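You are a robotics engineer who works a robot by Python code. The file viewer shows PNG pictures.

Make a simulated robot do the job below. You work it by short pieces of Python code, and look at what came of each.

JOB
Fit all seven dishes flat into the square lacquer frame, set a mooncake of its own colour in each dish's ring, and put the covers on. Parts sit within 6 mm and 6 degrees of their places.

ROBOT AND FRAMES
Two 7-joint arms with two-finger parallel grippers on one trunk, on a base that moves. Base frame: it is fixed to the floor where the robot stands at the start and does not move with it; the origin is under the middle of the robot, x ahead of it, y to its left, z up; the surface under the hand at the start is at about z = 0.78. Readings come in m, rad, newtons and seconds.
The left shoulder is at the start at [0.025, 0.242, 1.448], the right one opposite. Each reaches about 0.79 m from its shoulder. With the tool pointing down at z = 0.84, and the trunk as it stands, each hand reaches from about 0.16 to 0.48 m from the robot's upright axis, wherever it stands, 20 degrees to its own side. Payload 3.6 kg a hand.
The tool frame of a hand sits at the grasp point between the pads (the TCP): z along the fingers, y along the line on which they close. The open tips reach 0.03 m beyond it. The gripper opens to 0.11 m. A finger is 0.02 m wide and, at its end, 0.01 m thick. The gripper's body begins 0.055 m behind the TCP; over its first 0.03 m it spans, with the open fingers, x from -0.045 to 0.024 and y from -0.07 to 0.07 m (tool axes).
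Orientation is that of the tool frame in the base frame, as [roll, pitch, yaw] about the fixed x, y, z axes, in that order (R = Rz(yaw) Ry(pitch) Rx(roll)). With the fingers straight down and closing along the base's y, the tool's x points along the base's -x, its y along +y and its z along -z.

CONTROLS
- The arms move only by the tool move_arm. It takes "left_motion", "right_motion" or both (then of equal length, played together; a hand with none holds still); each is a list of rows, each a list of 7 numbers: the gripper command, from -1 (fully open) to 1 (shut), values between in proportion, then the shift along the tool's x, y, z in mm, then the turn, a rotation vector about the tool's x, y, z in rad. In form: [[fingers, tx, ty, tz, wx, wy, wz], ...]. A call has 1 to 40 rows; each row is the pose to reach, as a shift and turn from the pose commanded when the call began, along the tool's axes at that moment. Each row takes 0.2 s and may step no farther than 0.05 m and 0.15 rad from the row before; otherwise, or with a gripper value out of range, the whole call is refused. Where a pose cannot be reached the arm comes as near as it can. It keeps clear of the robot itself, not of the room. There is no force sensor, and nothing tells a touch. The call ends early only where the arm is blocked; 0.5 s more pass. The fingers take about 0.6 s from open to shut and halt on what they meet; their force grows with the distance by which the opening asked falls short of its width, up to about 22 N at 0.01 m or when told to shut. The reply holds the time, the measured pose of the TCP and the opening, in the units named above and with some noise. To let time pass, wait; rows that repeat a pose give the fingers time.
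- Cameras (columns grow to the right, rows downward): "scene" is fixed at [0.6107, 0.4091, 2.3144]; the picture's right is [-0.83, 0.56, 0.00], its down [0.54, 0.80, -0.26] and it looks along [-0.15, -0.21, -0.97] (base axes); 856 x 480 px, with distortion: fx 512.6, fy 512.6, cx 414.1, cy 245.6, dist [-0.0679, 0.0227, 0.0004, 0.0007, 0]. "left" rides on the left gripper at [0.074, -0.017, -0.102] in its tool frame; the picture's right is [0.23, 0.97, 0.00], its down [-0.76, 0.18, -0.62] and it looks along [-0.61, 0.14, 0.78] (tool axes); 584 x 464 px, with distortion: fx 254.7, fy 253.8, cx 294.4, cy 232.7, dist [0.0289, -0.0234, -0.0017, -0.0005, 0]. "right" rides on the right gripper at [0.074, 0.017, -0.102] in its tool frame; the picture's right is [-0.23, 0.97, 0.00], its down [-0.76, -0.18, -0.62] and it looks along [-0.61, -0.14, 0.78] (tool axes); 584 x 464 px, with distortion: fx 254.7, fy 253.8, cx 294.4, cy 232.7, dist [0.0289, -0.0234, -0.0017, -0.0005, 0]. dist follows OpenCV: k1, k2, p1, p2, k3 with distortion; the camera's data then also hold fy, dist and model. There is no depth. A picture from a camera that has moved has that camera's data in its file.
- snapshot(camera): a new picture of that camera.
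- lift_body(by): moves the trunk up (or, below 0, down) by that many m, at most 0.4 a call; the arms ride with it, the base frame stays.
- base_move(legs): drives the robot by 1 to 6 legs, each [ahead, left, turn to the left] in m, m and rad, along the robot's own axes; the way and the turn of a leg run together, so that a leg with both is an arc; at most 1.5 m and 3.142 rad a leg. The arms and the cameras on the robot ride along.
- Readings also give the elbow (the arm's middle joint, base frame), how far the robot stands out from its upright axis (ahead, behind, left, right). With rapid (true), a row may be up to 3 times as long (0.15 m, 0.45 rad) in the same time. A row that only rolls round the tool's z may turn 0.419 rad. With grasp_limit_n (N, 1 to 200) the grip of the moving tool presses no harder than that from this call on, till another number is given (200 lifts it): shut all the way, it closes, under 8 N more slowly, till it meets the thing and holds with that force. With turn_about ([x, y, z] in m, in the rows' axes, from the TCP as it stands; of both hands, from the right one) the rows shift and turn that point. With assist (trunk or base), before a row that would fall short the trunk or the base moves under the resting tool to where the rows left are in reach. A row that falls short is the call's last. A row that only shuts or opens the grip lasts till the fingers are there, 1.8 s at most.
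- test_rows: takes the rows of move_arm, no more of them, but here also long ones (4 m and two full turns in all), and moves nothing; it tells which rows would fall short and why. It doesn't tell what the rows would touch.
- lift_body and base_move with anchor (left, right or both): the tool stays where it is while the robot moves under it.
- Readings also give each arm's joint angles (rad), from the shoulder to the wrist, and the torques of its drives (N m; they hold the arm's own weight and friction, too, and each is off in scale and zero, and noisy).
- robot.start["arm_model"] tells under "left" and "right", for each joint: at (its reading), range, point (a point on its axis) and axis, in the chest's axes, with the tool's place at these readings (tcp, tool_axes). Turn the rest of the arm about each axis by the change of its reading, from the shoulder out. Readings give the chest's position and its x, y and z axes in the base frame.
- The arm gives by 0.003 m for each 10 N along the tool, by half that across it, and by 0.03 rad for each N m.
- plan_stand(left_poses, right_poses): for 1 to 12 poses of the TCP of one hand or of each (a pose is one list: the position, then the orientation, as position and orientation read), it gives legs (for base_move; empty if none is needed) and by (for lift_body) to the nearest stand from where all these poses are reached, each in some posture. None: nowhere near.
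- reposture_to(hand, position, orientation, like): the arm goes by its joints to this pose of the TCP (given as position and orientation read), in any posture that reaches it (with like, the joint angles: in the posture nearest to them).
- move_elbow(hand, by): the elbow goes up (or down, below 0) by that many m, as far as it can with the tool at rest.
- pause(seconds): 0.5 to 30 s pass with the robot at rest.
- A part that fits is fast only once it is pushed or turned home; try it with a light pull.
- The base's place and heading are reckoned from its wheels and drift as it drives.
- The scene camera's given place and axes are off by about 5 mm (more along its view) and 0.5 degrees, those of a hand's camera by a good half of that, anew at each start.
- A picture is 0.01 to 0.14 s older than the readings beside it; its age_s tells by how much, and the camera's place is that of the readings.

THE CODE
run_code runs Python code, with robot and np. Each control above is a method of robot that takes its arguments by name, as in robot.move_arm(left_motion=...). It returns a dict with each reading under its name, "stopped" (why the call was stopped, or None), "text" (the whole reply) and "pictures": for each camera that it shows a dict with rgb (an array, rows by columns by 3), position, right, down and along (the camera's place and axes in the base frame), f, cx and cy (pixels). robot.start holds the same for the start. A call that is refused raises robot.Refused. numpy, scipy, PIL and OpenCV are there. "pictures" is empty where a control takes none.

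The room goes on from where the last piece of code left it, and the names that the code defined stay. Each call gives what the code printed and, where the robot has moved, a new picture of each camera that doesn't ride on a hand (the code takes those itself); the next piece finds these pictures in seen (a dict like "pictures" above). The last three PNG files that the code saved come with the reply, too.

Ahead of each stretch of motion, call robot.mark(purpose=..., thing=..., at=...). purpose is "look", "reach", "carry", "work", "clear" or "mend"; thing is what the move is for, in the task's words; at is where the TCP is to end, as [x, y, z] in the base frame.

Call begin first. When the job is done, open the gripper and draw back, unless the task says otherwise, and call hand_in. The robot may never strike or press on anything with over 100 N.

Request:
begin()

```text
The code runs in /workdir/runs/start0.
time: 0.0
left_position: [0.4293, 0.176, 1.086]
left_orientation: [-3.141, -0.002, -3.14]
left_width: 0.1101
left_joint angles: [0.379, -0.094, -0.115, 1.674, 1.204, -2.819, 1.374]
left_joint torques: [8.34, -3.29, -1.1, 4.87, -0.12, -0.08, 0.11]
left_elbow: [0.1634, 0.2063, 1.1695]
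right_position: [0.3569, -0.2034, 0.9971]
right_orientation: [-3.14, 0.0, 3.141]
right_width: 0.11
right_joint angles: [0.806, 0.749, -1.419, 1.778, 1.395, -1.569, 1.531]
right_joint torques: [11.54, 3.73, 5.04, 3.49, -0.01, 0.12, 0.0]
right_elbow: [0.2042, -0.4333, 1.2771]
trunk travel left (down, up): [-0.561, 0.202]
robot x, y, heading: [-0.0009, -0.0004, -0.001]
stands out: [0.482, 0.27, 0.3, 0.502]
chest position: [0.0052, 0.0005, 1.4478]
chest axes: [[0.9999, 0.0, -0.013], [0.0, 1.0, 0.0001], [0.013, -0.0001, 0.9999]]
at 0 s; pictures: scene
```

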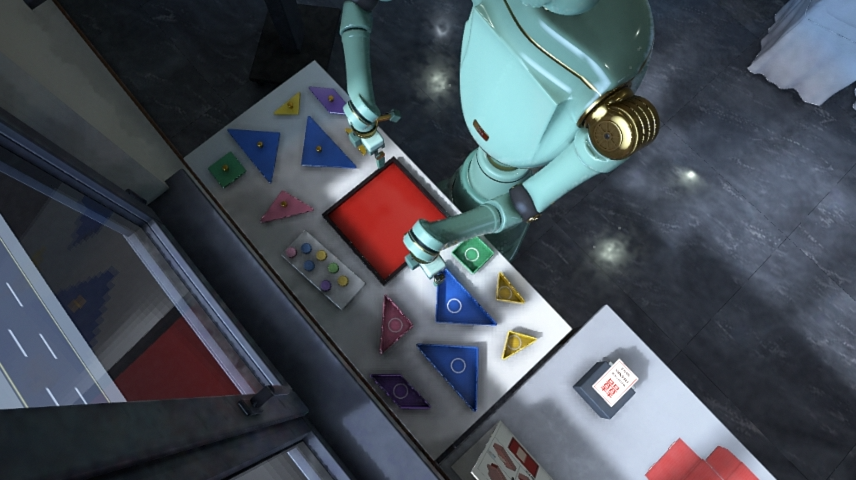

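```python
from PIL import Image
import cv2, json
print(robot.start.keys())
for k,v in robot.start.items():
    if k not in ('pictures',): print(k, v)
P={}
for c in ['scene','left','right']:
    r=robot.snapshot(camera=c)
    P[c]=r['pictures'][c]
    print(c,{k:v for k,v in P[c].items() if k!='rgb'})
im=Image.fromarray(P['scene']['rgb']).crop((160,40,620,480)).resize((1380,1320),Image.LANCZOS);im.save('s.png')
for c in ['left','right']:
    Image.fromarray(P[c]['rgb']).resize((1168,928),Image.LANCZOS).save(c+'.png')
```

```text
dict_keys(['stopped', 'text', 'time', 'left_position', 'left_orientation', 'left_width', 'left_joint angles', 'left_joint torques', 'left_elbow', 'right_position', 'right_orientation', 'right_width', 'right_joint angles', 'right_joint torques', 'right_elbow', 'trunk travel left (down, up)', 'robot x, y, heading', 'stands out', 'chest position', 'chest axes', 'pictures', 'arm_model'])
stopped None
text time: 0.0
left_position: [0.4293, 0.176, 1.086]
left_orientation: [-3.141, -0.002, -3.14]
left_width: 0.1101
left_joint angles: [0.379, -0.094, -0.115, 1.674, 1.204, -2.819, 1.374]
left_joint torques: [8.34, -3.29, -1.1, 4.87, -0.12, -0.08, 0.11]
left_elbow: [0.1634, 0.2063, 1.1695]
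right_position: [0.3569, -0.2034, 0.9971]
right_orientation: [-3.14, 0.0, 3.141]
right_width: 0.11
right_joint angles: [0.806, 0.749, -1.419, 1.778, 1.395, -1.569, 1.531]
right_joint torques: [11.54, 3.73, 5.04, 3.49, -0.01, 0.12, 0.0]
right_elbow: [0.2042, -0.4333, 1.2771]
trunk travel left (down, up): [-0.561, 0.202]
robot x, y, heading: [-0.0009, -0.0004, -0.001]
stands out: [0.482, 0.27, 0.3, 0.502]
chest position: [0.0052, 0.0005, 1.4478]
chest axes: [[0.9999, 0.0, -0.013], [0.0, 1.0, 0.0001], [0.013, -0.0001, 0.9999]]
time 0.0
left_position [0.4293, 0.176, 1.086]
left_orientation [-3.141, -0.002, -3.14]
left_width 0.1101
left_joint angles [0.379, -0.094, -0.115, 1.674, 1.204, -2.819, 1.374]
left_joint torques [8.34, -3.29, -1.1, 4.87, -0.12, -0.08, 0.11]
left_elbow [0.1634, 0.2063, 1.1695]
right_position [0.3569, -0.2034, 0.9971]
right_orientation [-3.14, 0.0, 3.141]
right_width 0.11
right_joint angles [0.806, 0.749, -1.419, 1.778, 1.395, -1.569, 1.531]
right_joint torques [11.54, 3.73, 5.04, 3.49, -0.01, 0.12, 0.0]
right_elbow [0.2042, -0.4333, 1.2771]
trunk travel left (down, up) [-0.561, 0.202]
robot x, y, heading [-0.0009, -0.0004, -0.001]
stands out [0.482, 0.27, 0.3, 0.502]
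chest position [0.0052, 0.0005, 1.4478]
chest axes [[0.9999, 0.0, -0.013], [0.0, 1.0, 0.0001], [0.013, -0.0001, 0.9999]]
arm_model {'left': {'at': [0.37943, -0.0946, -0.11484, 1.67429, 1.20358, -2.81888, 1.37323], 'range': [[-1.15192, 2.96706], [-0.40143, 2.56563], [-2.56563, 2.56563], [0.03491, 2.51327], [-2.86234, 2.86234], [-2.86234, 2.86234], [-3.00197, 3.00197]], 'point': [[0.0195, 0.1738, 0.0002], [0.0195, 0.2418, 0.0002], [0.054, 0.233, -0.0863], [0.1614, 0.209, -0.2772], [0.2556, 0.1964, -0.2594], [0.427, 0.1761, -0.167], [0.4277, 0.1761, -0.222]], 'axis': [[0.0, -1.0, 0.0001], [0.9288, 0.0, 0.3707], [-0.369, 0.0946, 0.9246], [-0.1412, -0.989, 0.0448], [-0.8756, 0.1036, -0.4718], [-0.8552, -0.17, 0.4896], [-0.0124, -0.0001, 0.9999]], 'slides': [False, False, False, False, False, False, False], 'tcp': [0.4294, 0.1761, -0.357], 'tool_axes': [[-0.9999, -0.0001, -0.0124], [-0.0001, 1.0, 0.0001], [0.0124, 0.0001, -0.9999]]}, 'right': {'at': [0.80564, 0.74944, -1.41965, 1.77762, 1.39399, -1.56888, 1.53153], 'range': [[-1.15192, 2.96706], [-0.40143, 2.56563], [-2.56563, 2.56563], [0.03491, 2.51327], [-2.86234, 2.86234], [-2.86234, 2.86234], [-3.00197, 3.00197]], 'point': [[0.0195, -0.1736, 0.0003], [0.0195, -0.2416, 0.0003], [0.0689, -0.3054, -0.0472], [0.2015, -0.433, -0.1683], [0.2633, -0.37, -0.2076], [0.3552, -0.2038, -0.2557], [0.3559, -0.2039, -0.3107]], 'axis': [[0.0, -1.0, 0.0001], [-0.6924, -0.0001, -0.7215], [0.5282, -0.6812, -0.5068], [0.6105, -0.1101, 0.7843], [0.469, 0.8482, -0.246], [0.8716, -0.0341, -0.4891], [0.0127, -0.0004, -0.9999]], 'slides': [False, False, False, False, False, False, False], 'tcp': [0.3576, -0.2039, -0.4457], 'tool_axes': [[-0.9999, -0.0002, -0.0127], [-0.0002, 1.0, -0.0004], [0.0127, -0.0004, -0.9999]]}}
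scene {'position': array([0.6107, 0.4091, 2.3144]), 'right': array([-0.8267,  0.5626,  0.    ]), 'down': array([ 0.5433,  0.7983, -0.2598]), 'along': array([-0.1461, -0.2148, -0.9657]), 'f': 512.6, 'cx': 414.1, 'cy': 245.6, 'fy': 512.6, 'dist': array([-0.0679,  0.0227,  0.0004,  0.0007,  0.    ]), 'model': 'radial', 'age_s': 0.046}
left {'position': array([0.3566, 0.1597, 1.1869]), 'right': array([-0.2279,  0.9737,  0.0024]), 'down': array([0.7623, 0.1769, 0.6226]), 'along': array([ 0.6058,  0.1436, -0.7825]), 'f': 254.7, 'cx': 294.4, 'cy': 232.7, 'fy': 253.8, 'dist': array([ 0.0289, -0.0234, -0.0017, -0.0005,  0.    ]), 'model': 'radial', 'age_s': 0.024}
right {'position': array([ 0.2821, -0.1883,  1.0994]), 'right': array([2.270e-01, 9.739e-01, 3.000e-04]), 'down': array([ 0.7615, -0.1778,  0.6233]), 'along': array([ 0.6072, -0.1413, -0.782 ]), 'f': 254.7, 'cx': 294.4, 'cy': 232.7, 'fy': 253.8, 'dist': array([ 0.0289, -0.0234, -0.0017, -0.0005,  0.    ]), 'model': 'radial', 'age_s': 0.04}
at 0 s; pictures: s.png, left.png, right.png
```

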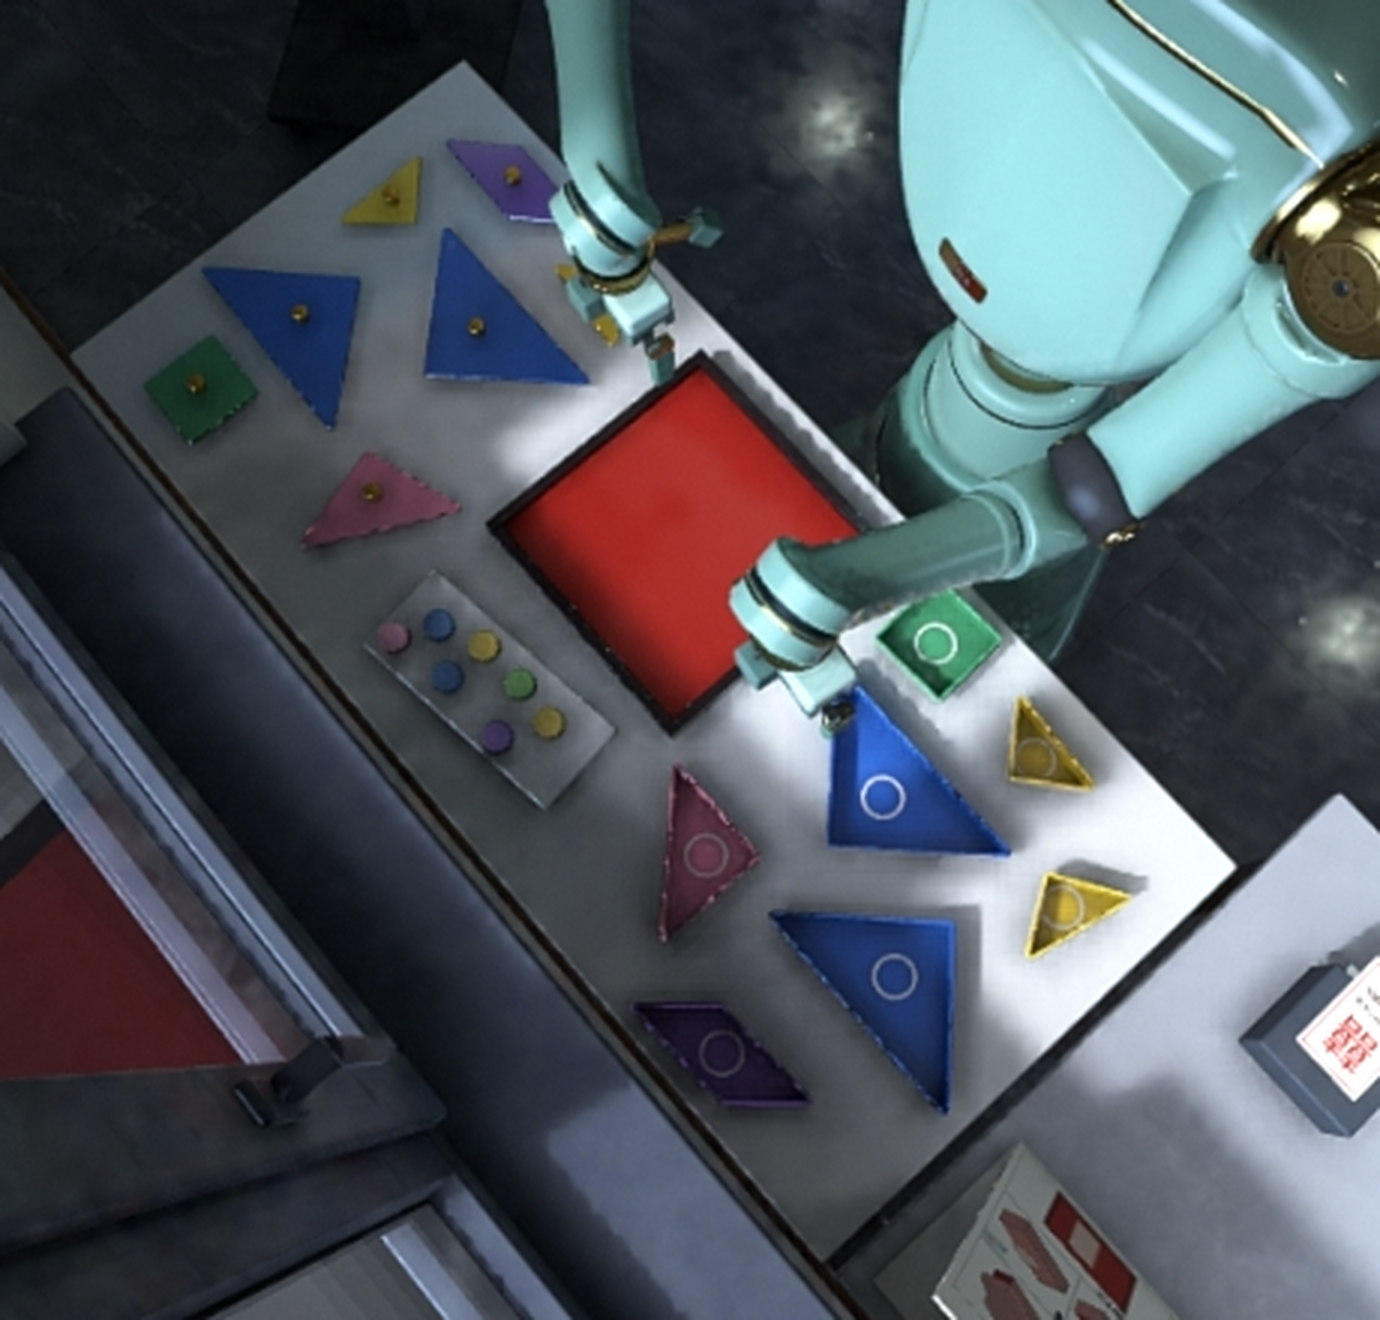

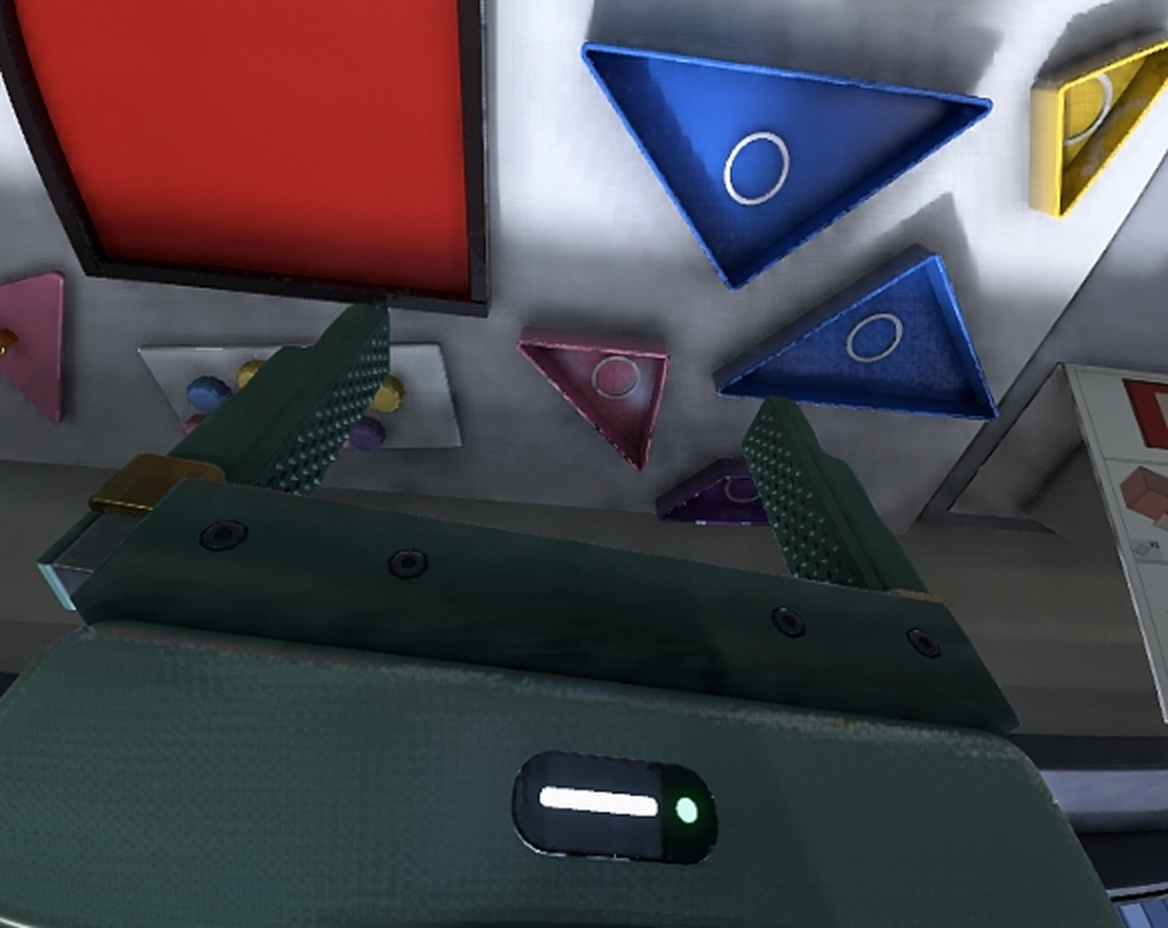

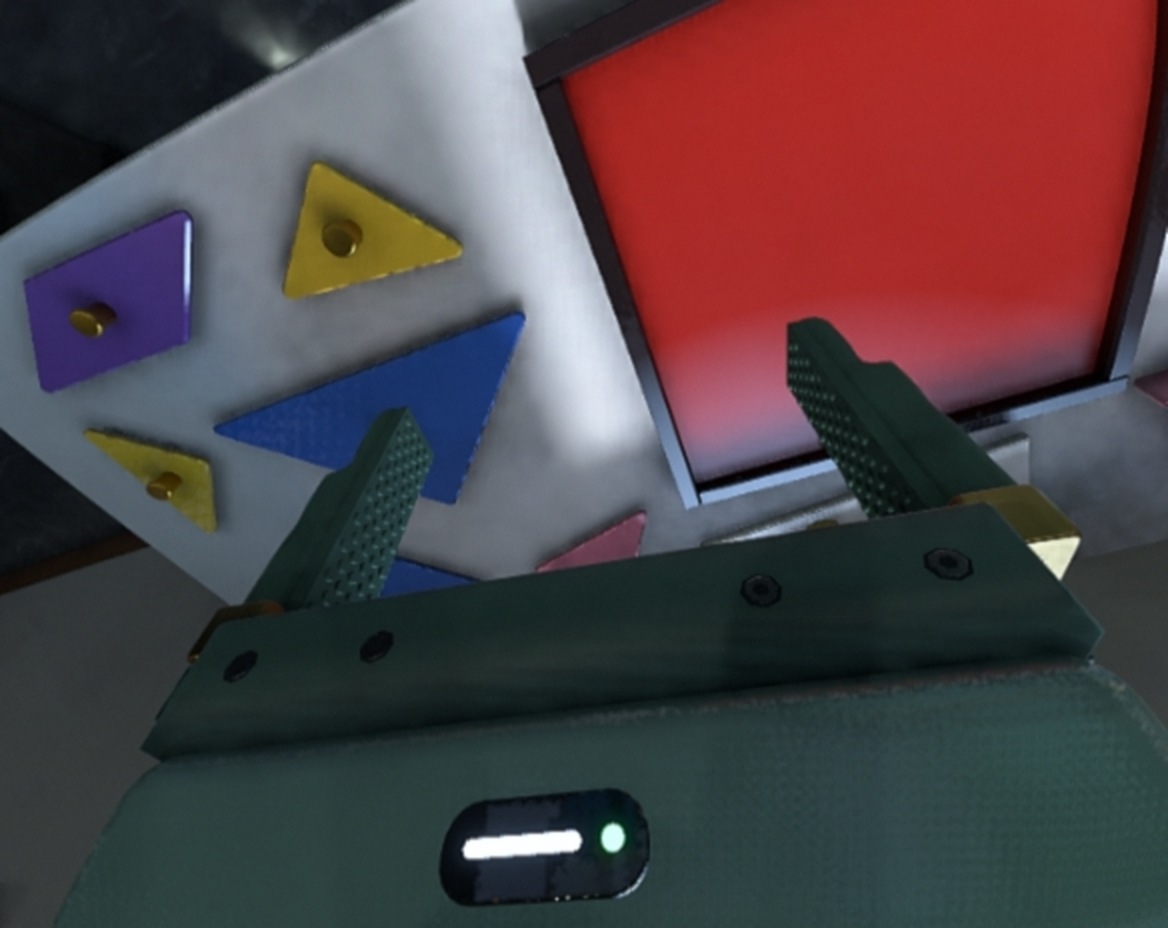

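```python
from scipy.spatial.transform import Rotation as Rot
from PIL import ImageDraw
def Kd(c): return np.array([[c['f'],0,c['cx']],[0,c['fy'],c['cy']],[0,0,1.]]), np.array(c['dist'],float)
def camR(c):
    R=np.stack([c['right'],c['down'],c['along']],1).astype(float)
    U,_,Vt=np.linalg.svd(R); return U@Vt
def proj(c,X):
    X=np.asarray(X,float); sh=X.shape[:-1]
    Y=(X.reshape(-1,3)-c['position'])@camR(c)
    x=Y[:,0]/Y[:,2]; y=Y[:,1]/Y[:,2]; k1,k2,p1,p2,k3=c['dist']
    r2=x*x+y*y; d=1+k1*r2+k2*r2*r2+k3*r2**3
    u=c['f']*(x*d+2*p1*x*y+p2*(r2+2*x*x))+c['cx']; v=c['fy']*(y*d+p1*(r2+2*y*y)+2*p2*x*y)+c['cy']
    bad=(Y[:,2]<=0.005)|(r2>3.2)
    u[bad]=-1e4; v[bad]=-1e4
    return np.stack([u,v],-1).reshape(sh+(2,))
def ray(c,uv):
    K,d=Kd(c); uv=np.asarray(uv,float).reshape(-1,1,2)
    n=cv2.undistortPointsIter(uv,K,d,None,None,(3,50,1e-9)).reshape(-1,2)
    return np.c_[n,np.ones(len(n))]@camR(c).T
def bp(c,uv,z):
    r=ray(c,uv); t=(z-c['position'][2])/r[:,2]
    return c['position']+r*t[:,None]
def ortho(c,z,x0,x1,y0,y1,res=0.001,grid=0.05,gamma=1.0):
    # image: up=+x, left=+y
    xs=np.arange(x1,x0,-res); ys=np.arange(y1,y0,-res)
    X,Y=np.meshgrid(xs,ys,indexing='ij')
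    uv=proj(c,np.stack([X,Y,np.full_like(X,z)],-1)).astype(np.float32)
    im=cv2.remap(np.ascontiguousarray(c['rgb']),uv[...,0],uv[...,1],cv2.INTER_CUBIC)
    if gamma!=1: im=(255*(im/255.)**gamma).astype(np.uint8)
    im=Image.fromarray(im); d=ImageDraw.Draw(im,'RGBA')
    if grid:
        for x in np.arange(np.ceil(x0/grid)*grid,x1,grid):
            r=(x1-x)/res; d.line([(0,r),(im.width,r)],fill=(255,255,0,60)); d.text((2,r),'%.2f'%x,fill=(255,255,0,255))
        for y in np.arange(np.ceil(y0/grid)*grid,y1,grid):
            q=(y1-y)/res; d.line([(q,0),(q,im.height)],fill=(255,255,0,60)); d.text((q+2,2),'%.2f'%y,fill=(255,255,0,255))
    return im
# average several scene snapshots
def snap(cam,n=1):
    ps=[robot.snapshot(camera=cam)['pictures'][cam] for _ in range(n)]
    p=dict(ps[-1]); 
    if n>1:
        p['rgb']=np.mean([q['rgb'].astype(float) for q in ps],0).round().astype(np.uint8)
        for k in ['position','right','down','along']: p[k]=np.mean([q[k] for q in ps],0)
    return p
S0=snap('scene',6); L0=snap('left',4); R0=snap('right',4)
ortho(S0,0.79,0.1,0.85,-0.7,0.75,0.001,gamma=0.7).save('s.png')
ortho(L0,0.79,0.1,0.85,-0.7,0.75,0.001,gamma=0.7).save('left.png')
ortho(R0,0.79,0.1,0.85,-0.7,0.75,0.001,gamma=0.7).save('right.png')
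```

```text
at 0 s; pictures: s.png, left.png, right.png
```

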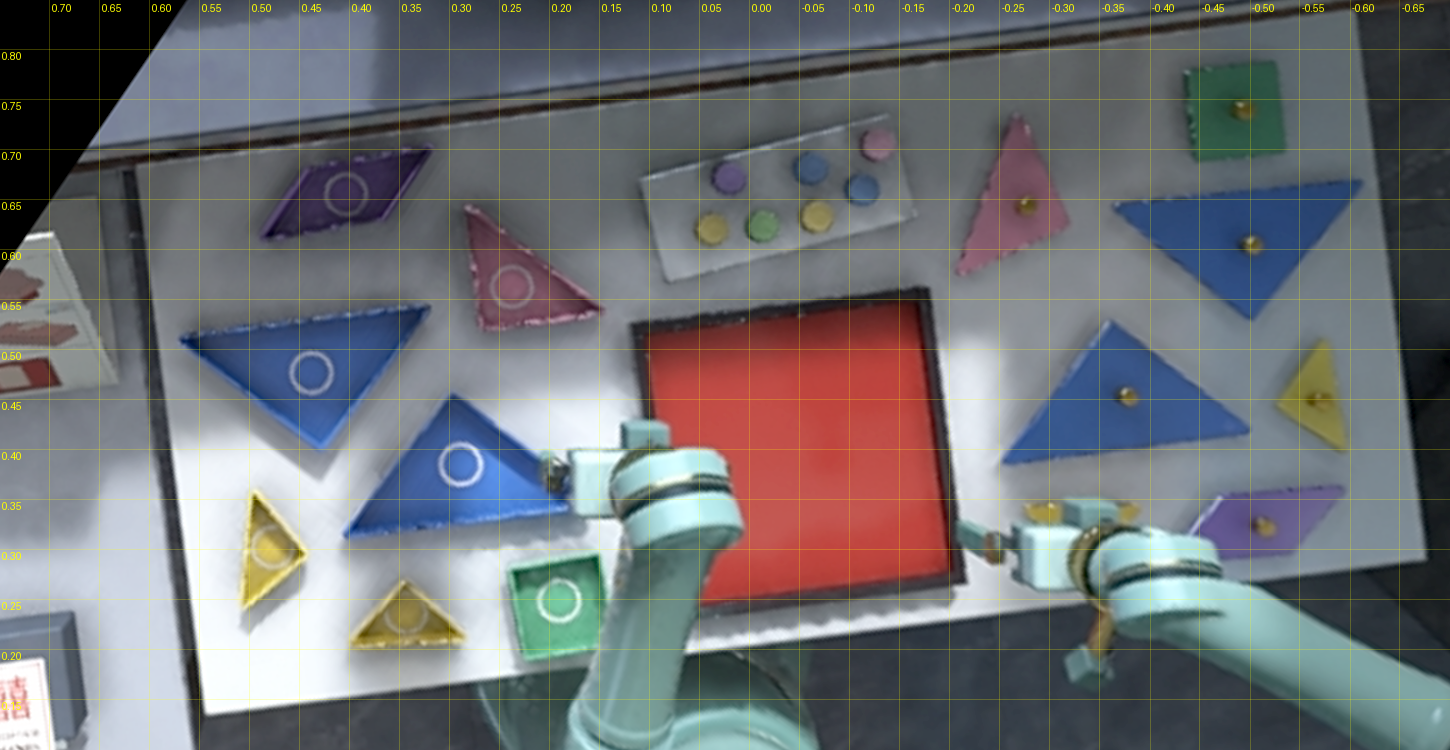

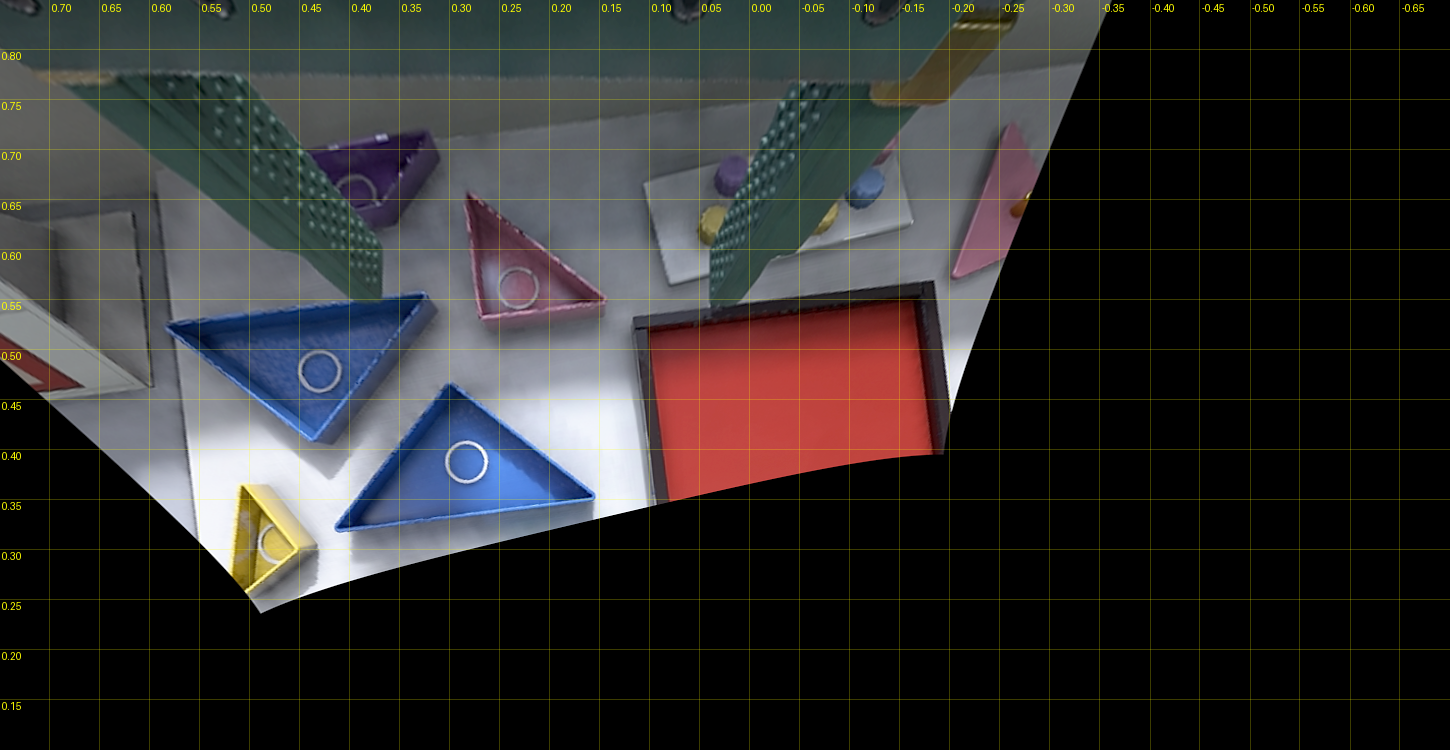

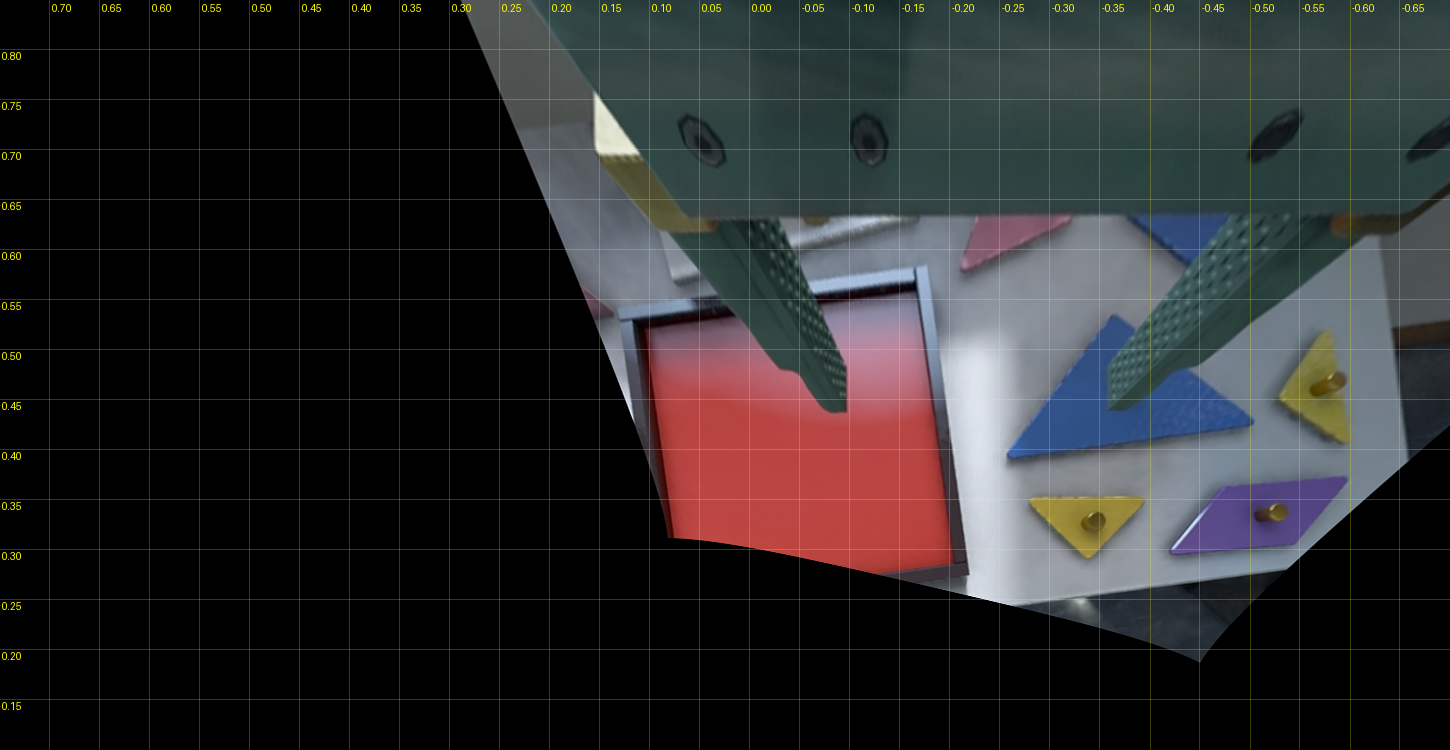

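```python
def crop(c,box,s,gamma=1.0):
    a=c['rgb']
    if gamma!=1: a=(255*(a/255.)**gamma).astype(np.uint8)
    return Image.fromarray(a).crop(box).resize(((box[2]-box[0])*s,(box[3]-box[1])*s),Image.BICUBIC)
crop(S0,(430,330,770,480),4,0.8).save('s.png')
crop(L0,(240,0,584,280),4,0.7).save('left.png')
crop(R0,(0,0,360,290),4,0.7).save('right.png')
```

```text
at 0 s; pictures: s.png, left.png, right.png
```

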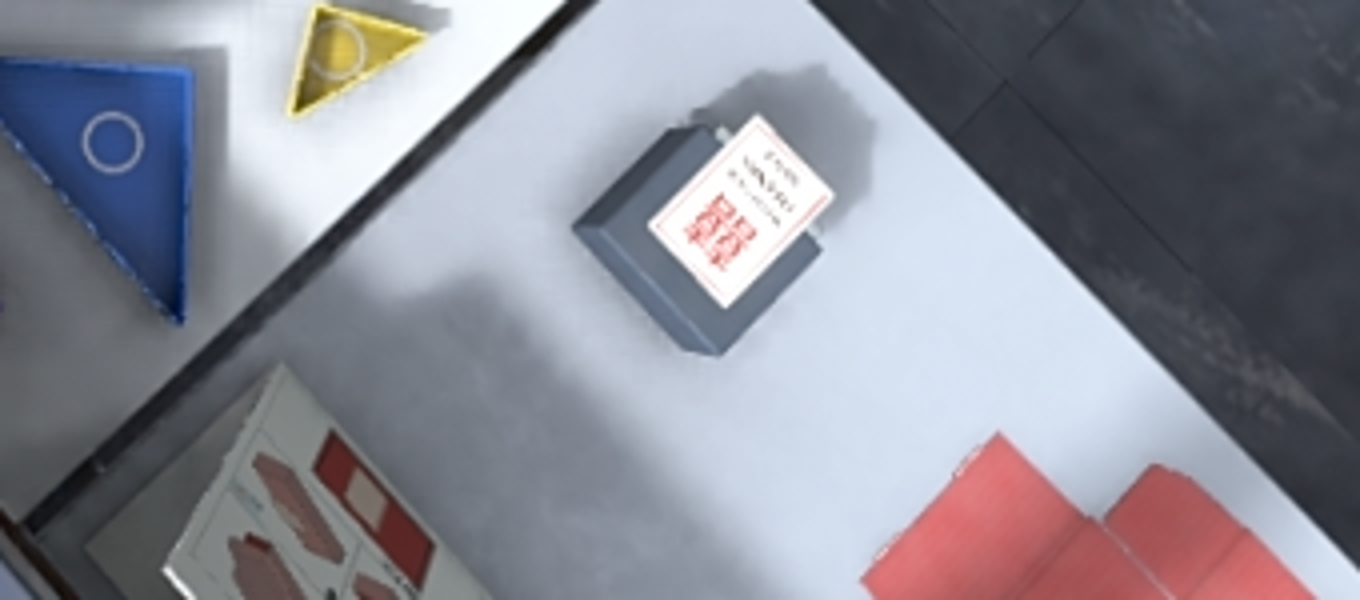

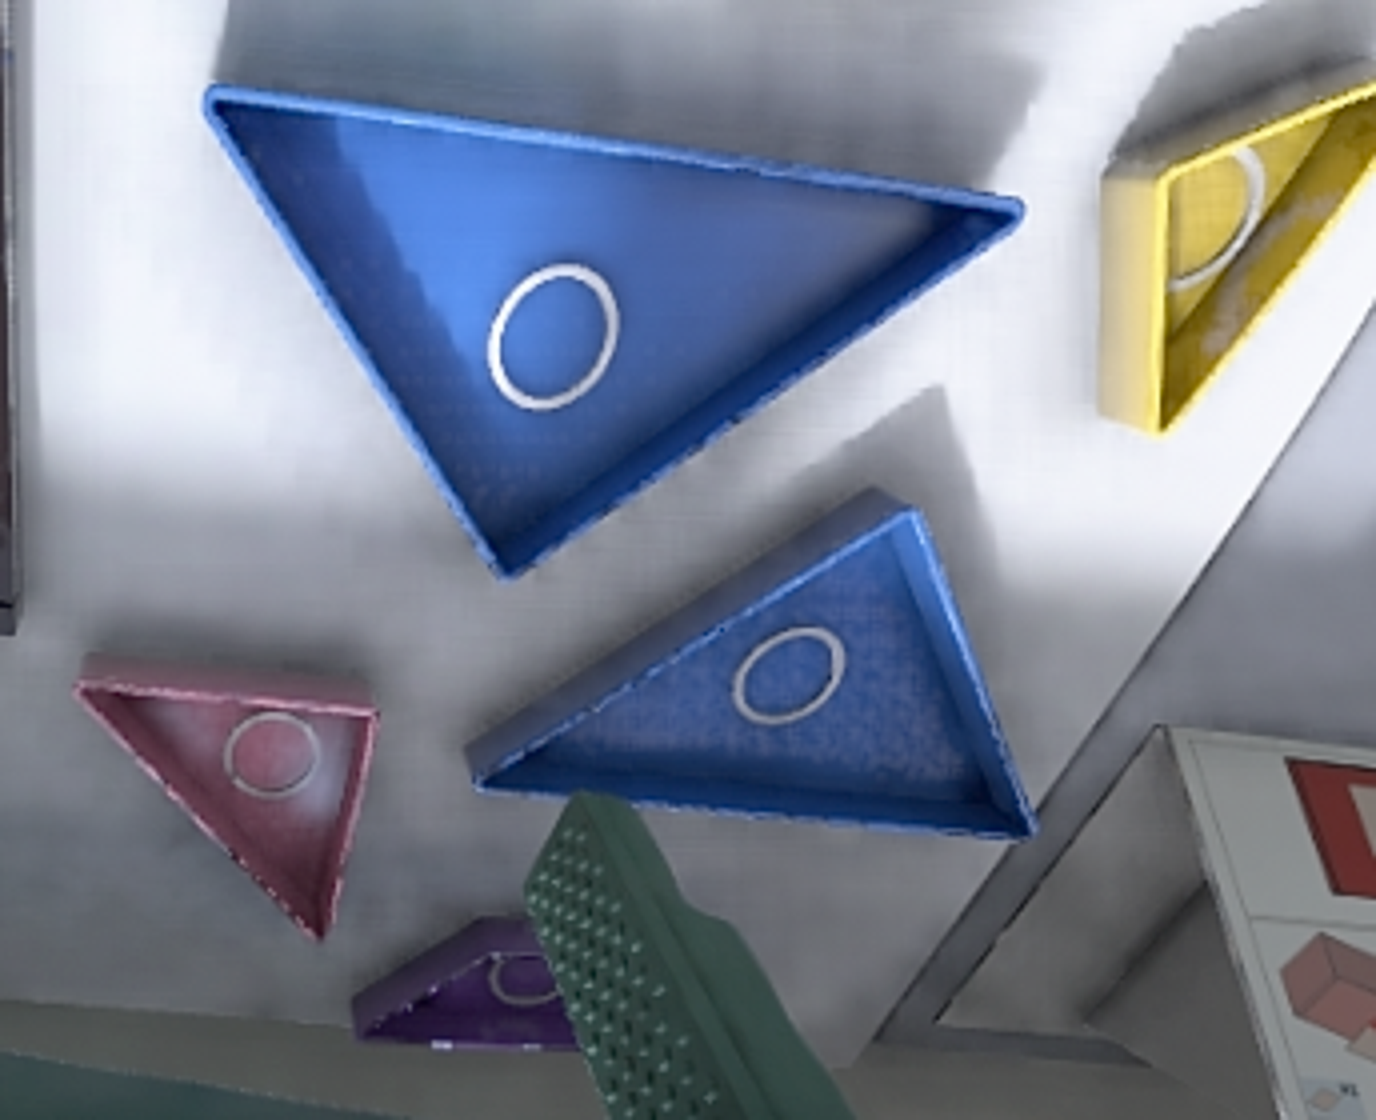

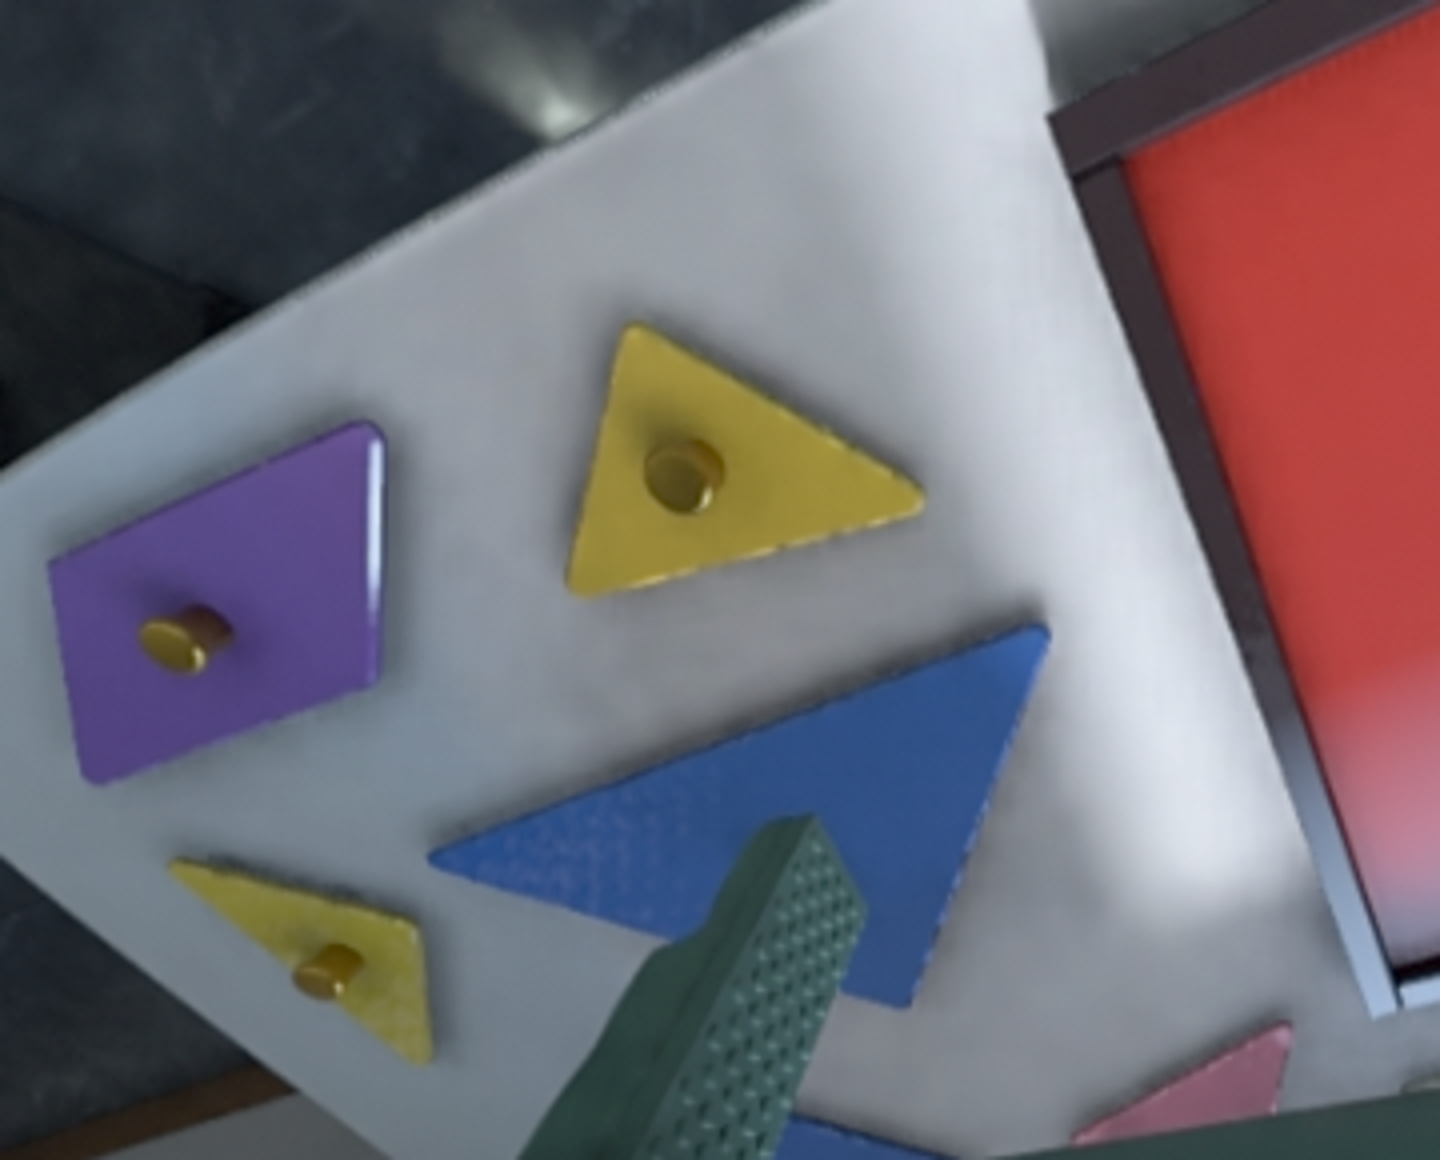

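```python
def tri(obs):
    A=np.zeros((3,3));b=np.zeros(3);rs=[]
    for c,uv in obs:
        r=ray(c,[uv])[0]; r/=np.linalg.norm(r); M=np.eye(3)-np.outer(r,r); A+=M;b+=M@c['position']; rs.append((M,c['position']))
    X=np.linalg.solve(A,b); return X.round(4),[round(float(np.linalg.norm(M@(X-p))),4) for M,p in rs]
def cu(p,box,s): return (box[0]+(p[0]+.5)/s-.5, box[1]+(p[1]+.5)/s-.5)
bl=(240,0)
for nm,t,b in [('blue2 right',(915,512),(880,490)),('blue2 near',(478,790),(467,748)),('pink',(378,712),(372,678)),('yellow',(1165,175),(1103,178)),('yel2',(1160,435),(1100,412))]:
    for zt in (0.78,):
        B=bp(L0,[cu(b,bl,4)],zt)[0]; r=ray(L0,[cu(t,bl,4)])[0]
        s=np.dot(B[:2]-L0['position'][:2],r[:2])/np.dot(r[:2],r[:2]); T=L0['position']+s*r
        print(nm,B.round(4),T.round(4))
crop(S0,(350,230,560,430),7,0.7).save('s.png')
crop(L0,(0,0,300,240),5,0.6).save('left.png')
crop(S0,(420,0,700,300),4,0.6).save('right.png')
```

```text
blue2 right [0.4075 0.4286 0.78  ] [0.4081 0.4285 0.8057]
blue2 near [0.5443 0.318  0.78  ] [0.5456 0.3163 0.8149]
pink [0.5221 0.2661 0.78  ] [0.5228 0.265  0.811 ]
yellow [0.3051 0.4409 0.78  ] [0.3028 0.4405 0.8071]
yel2 [0.3651 0.4903 0.78  ] [0.3656 0.4903 0.8114]
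at 0 s; pictures: s.png, left.png, right.png
```

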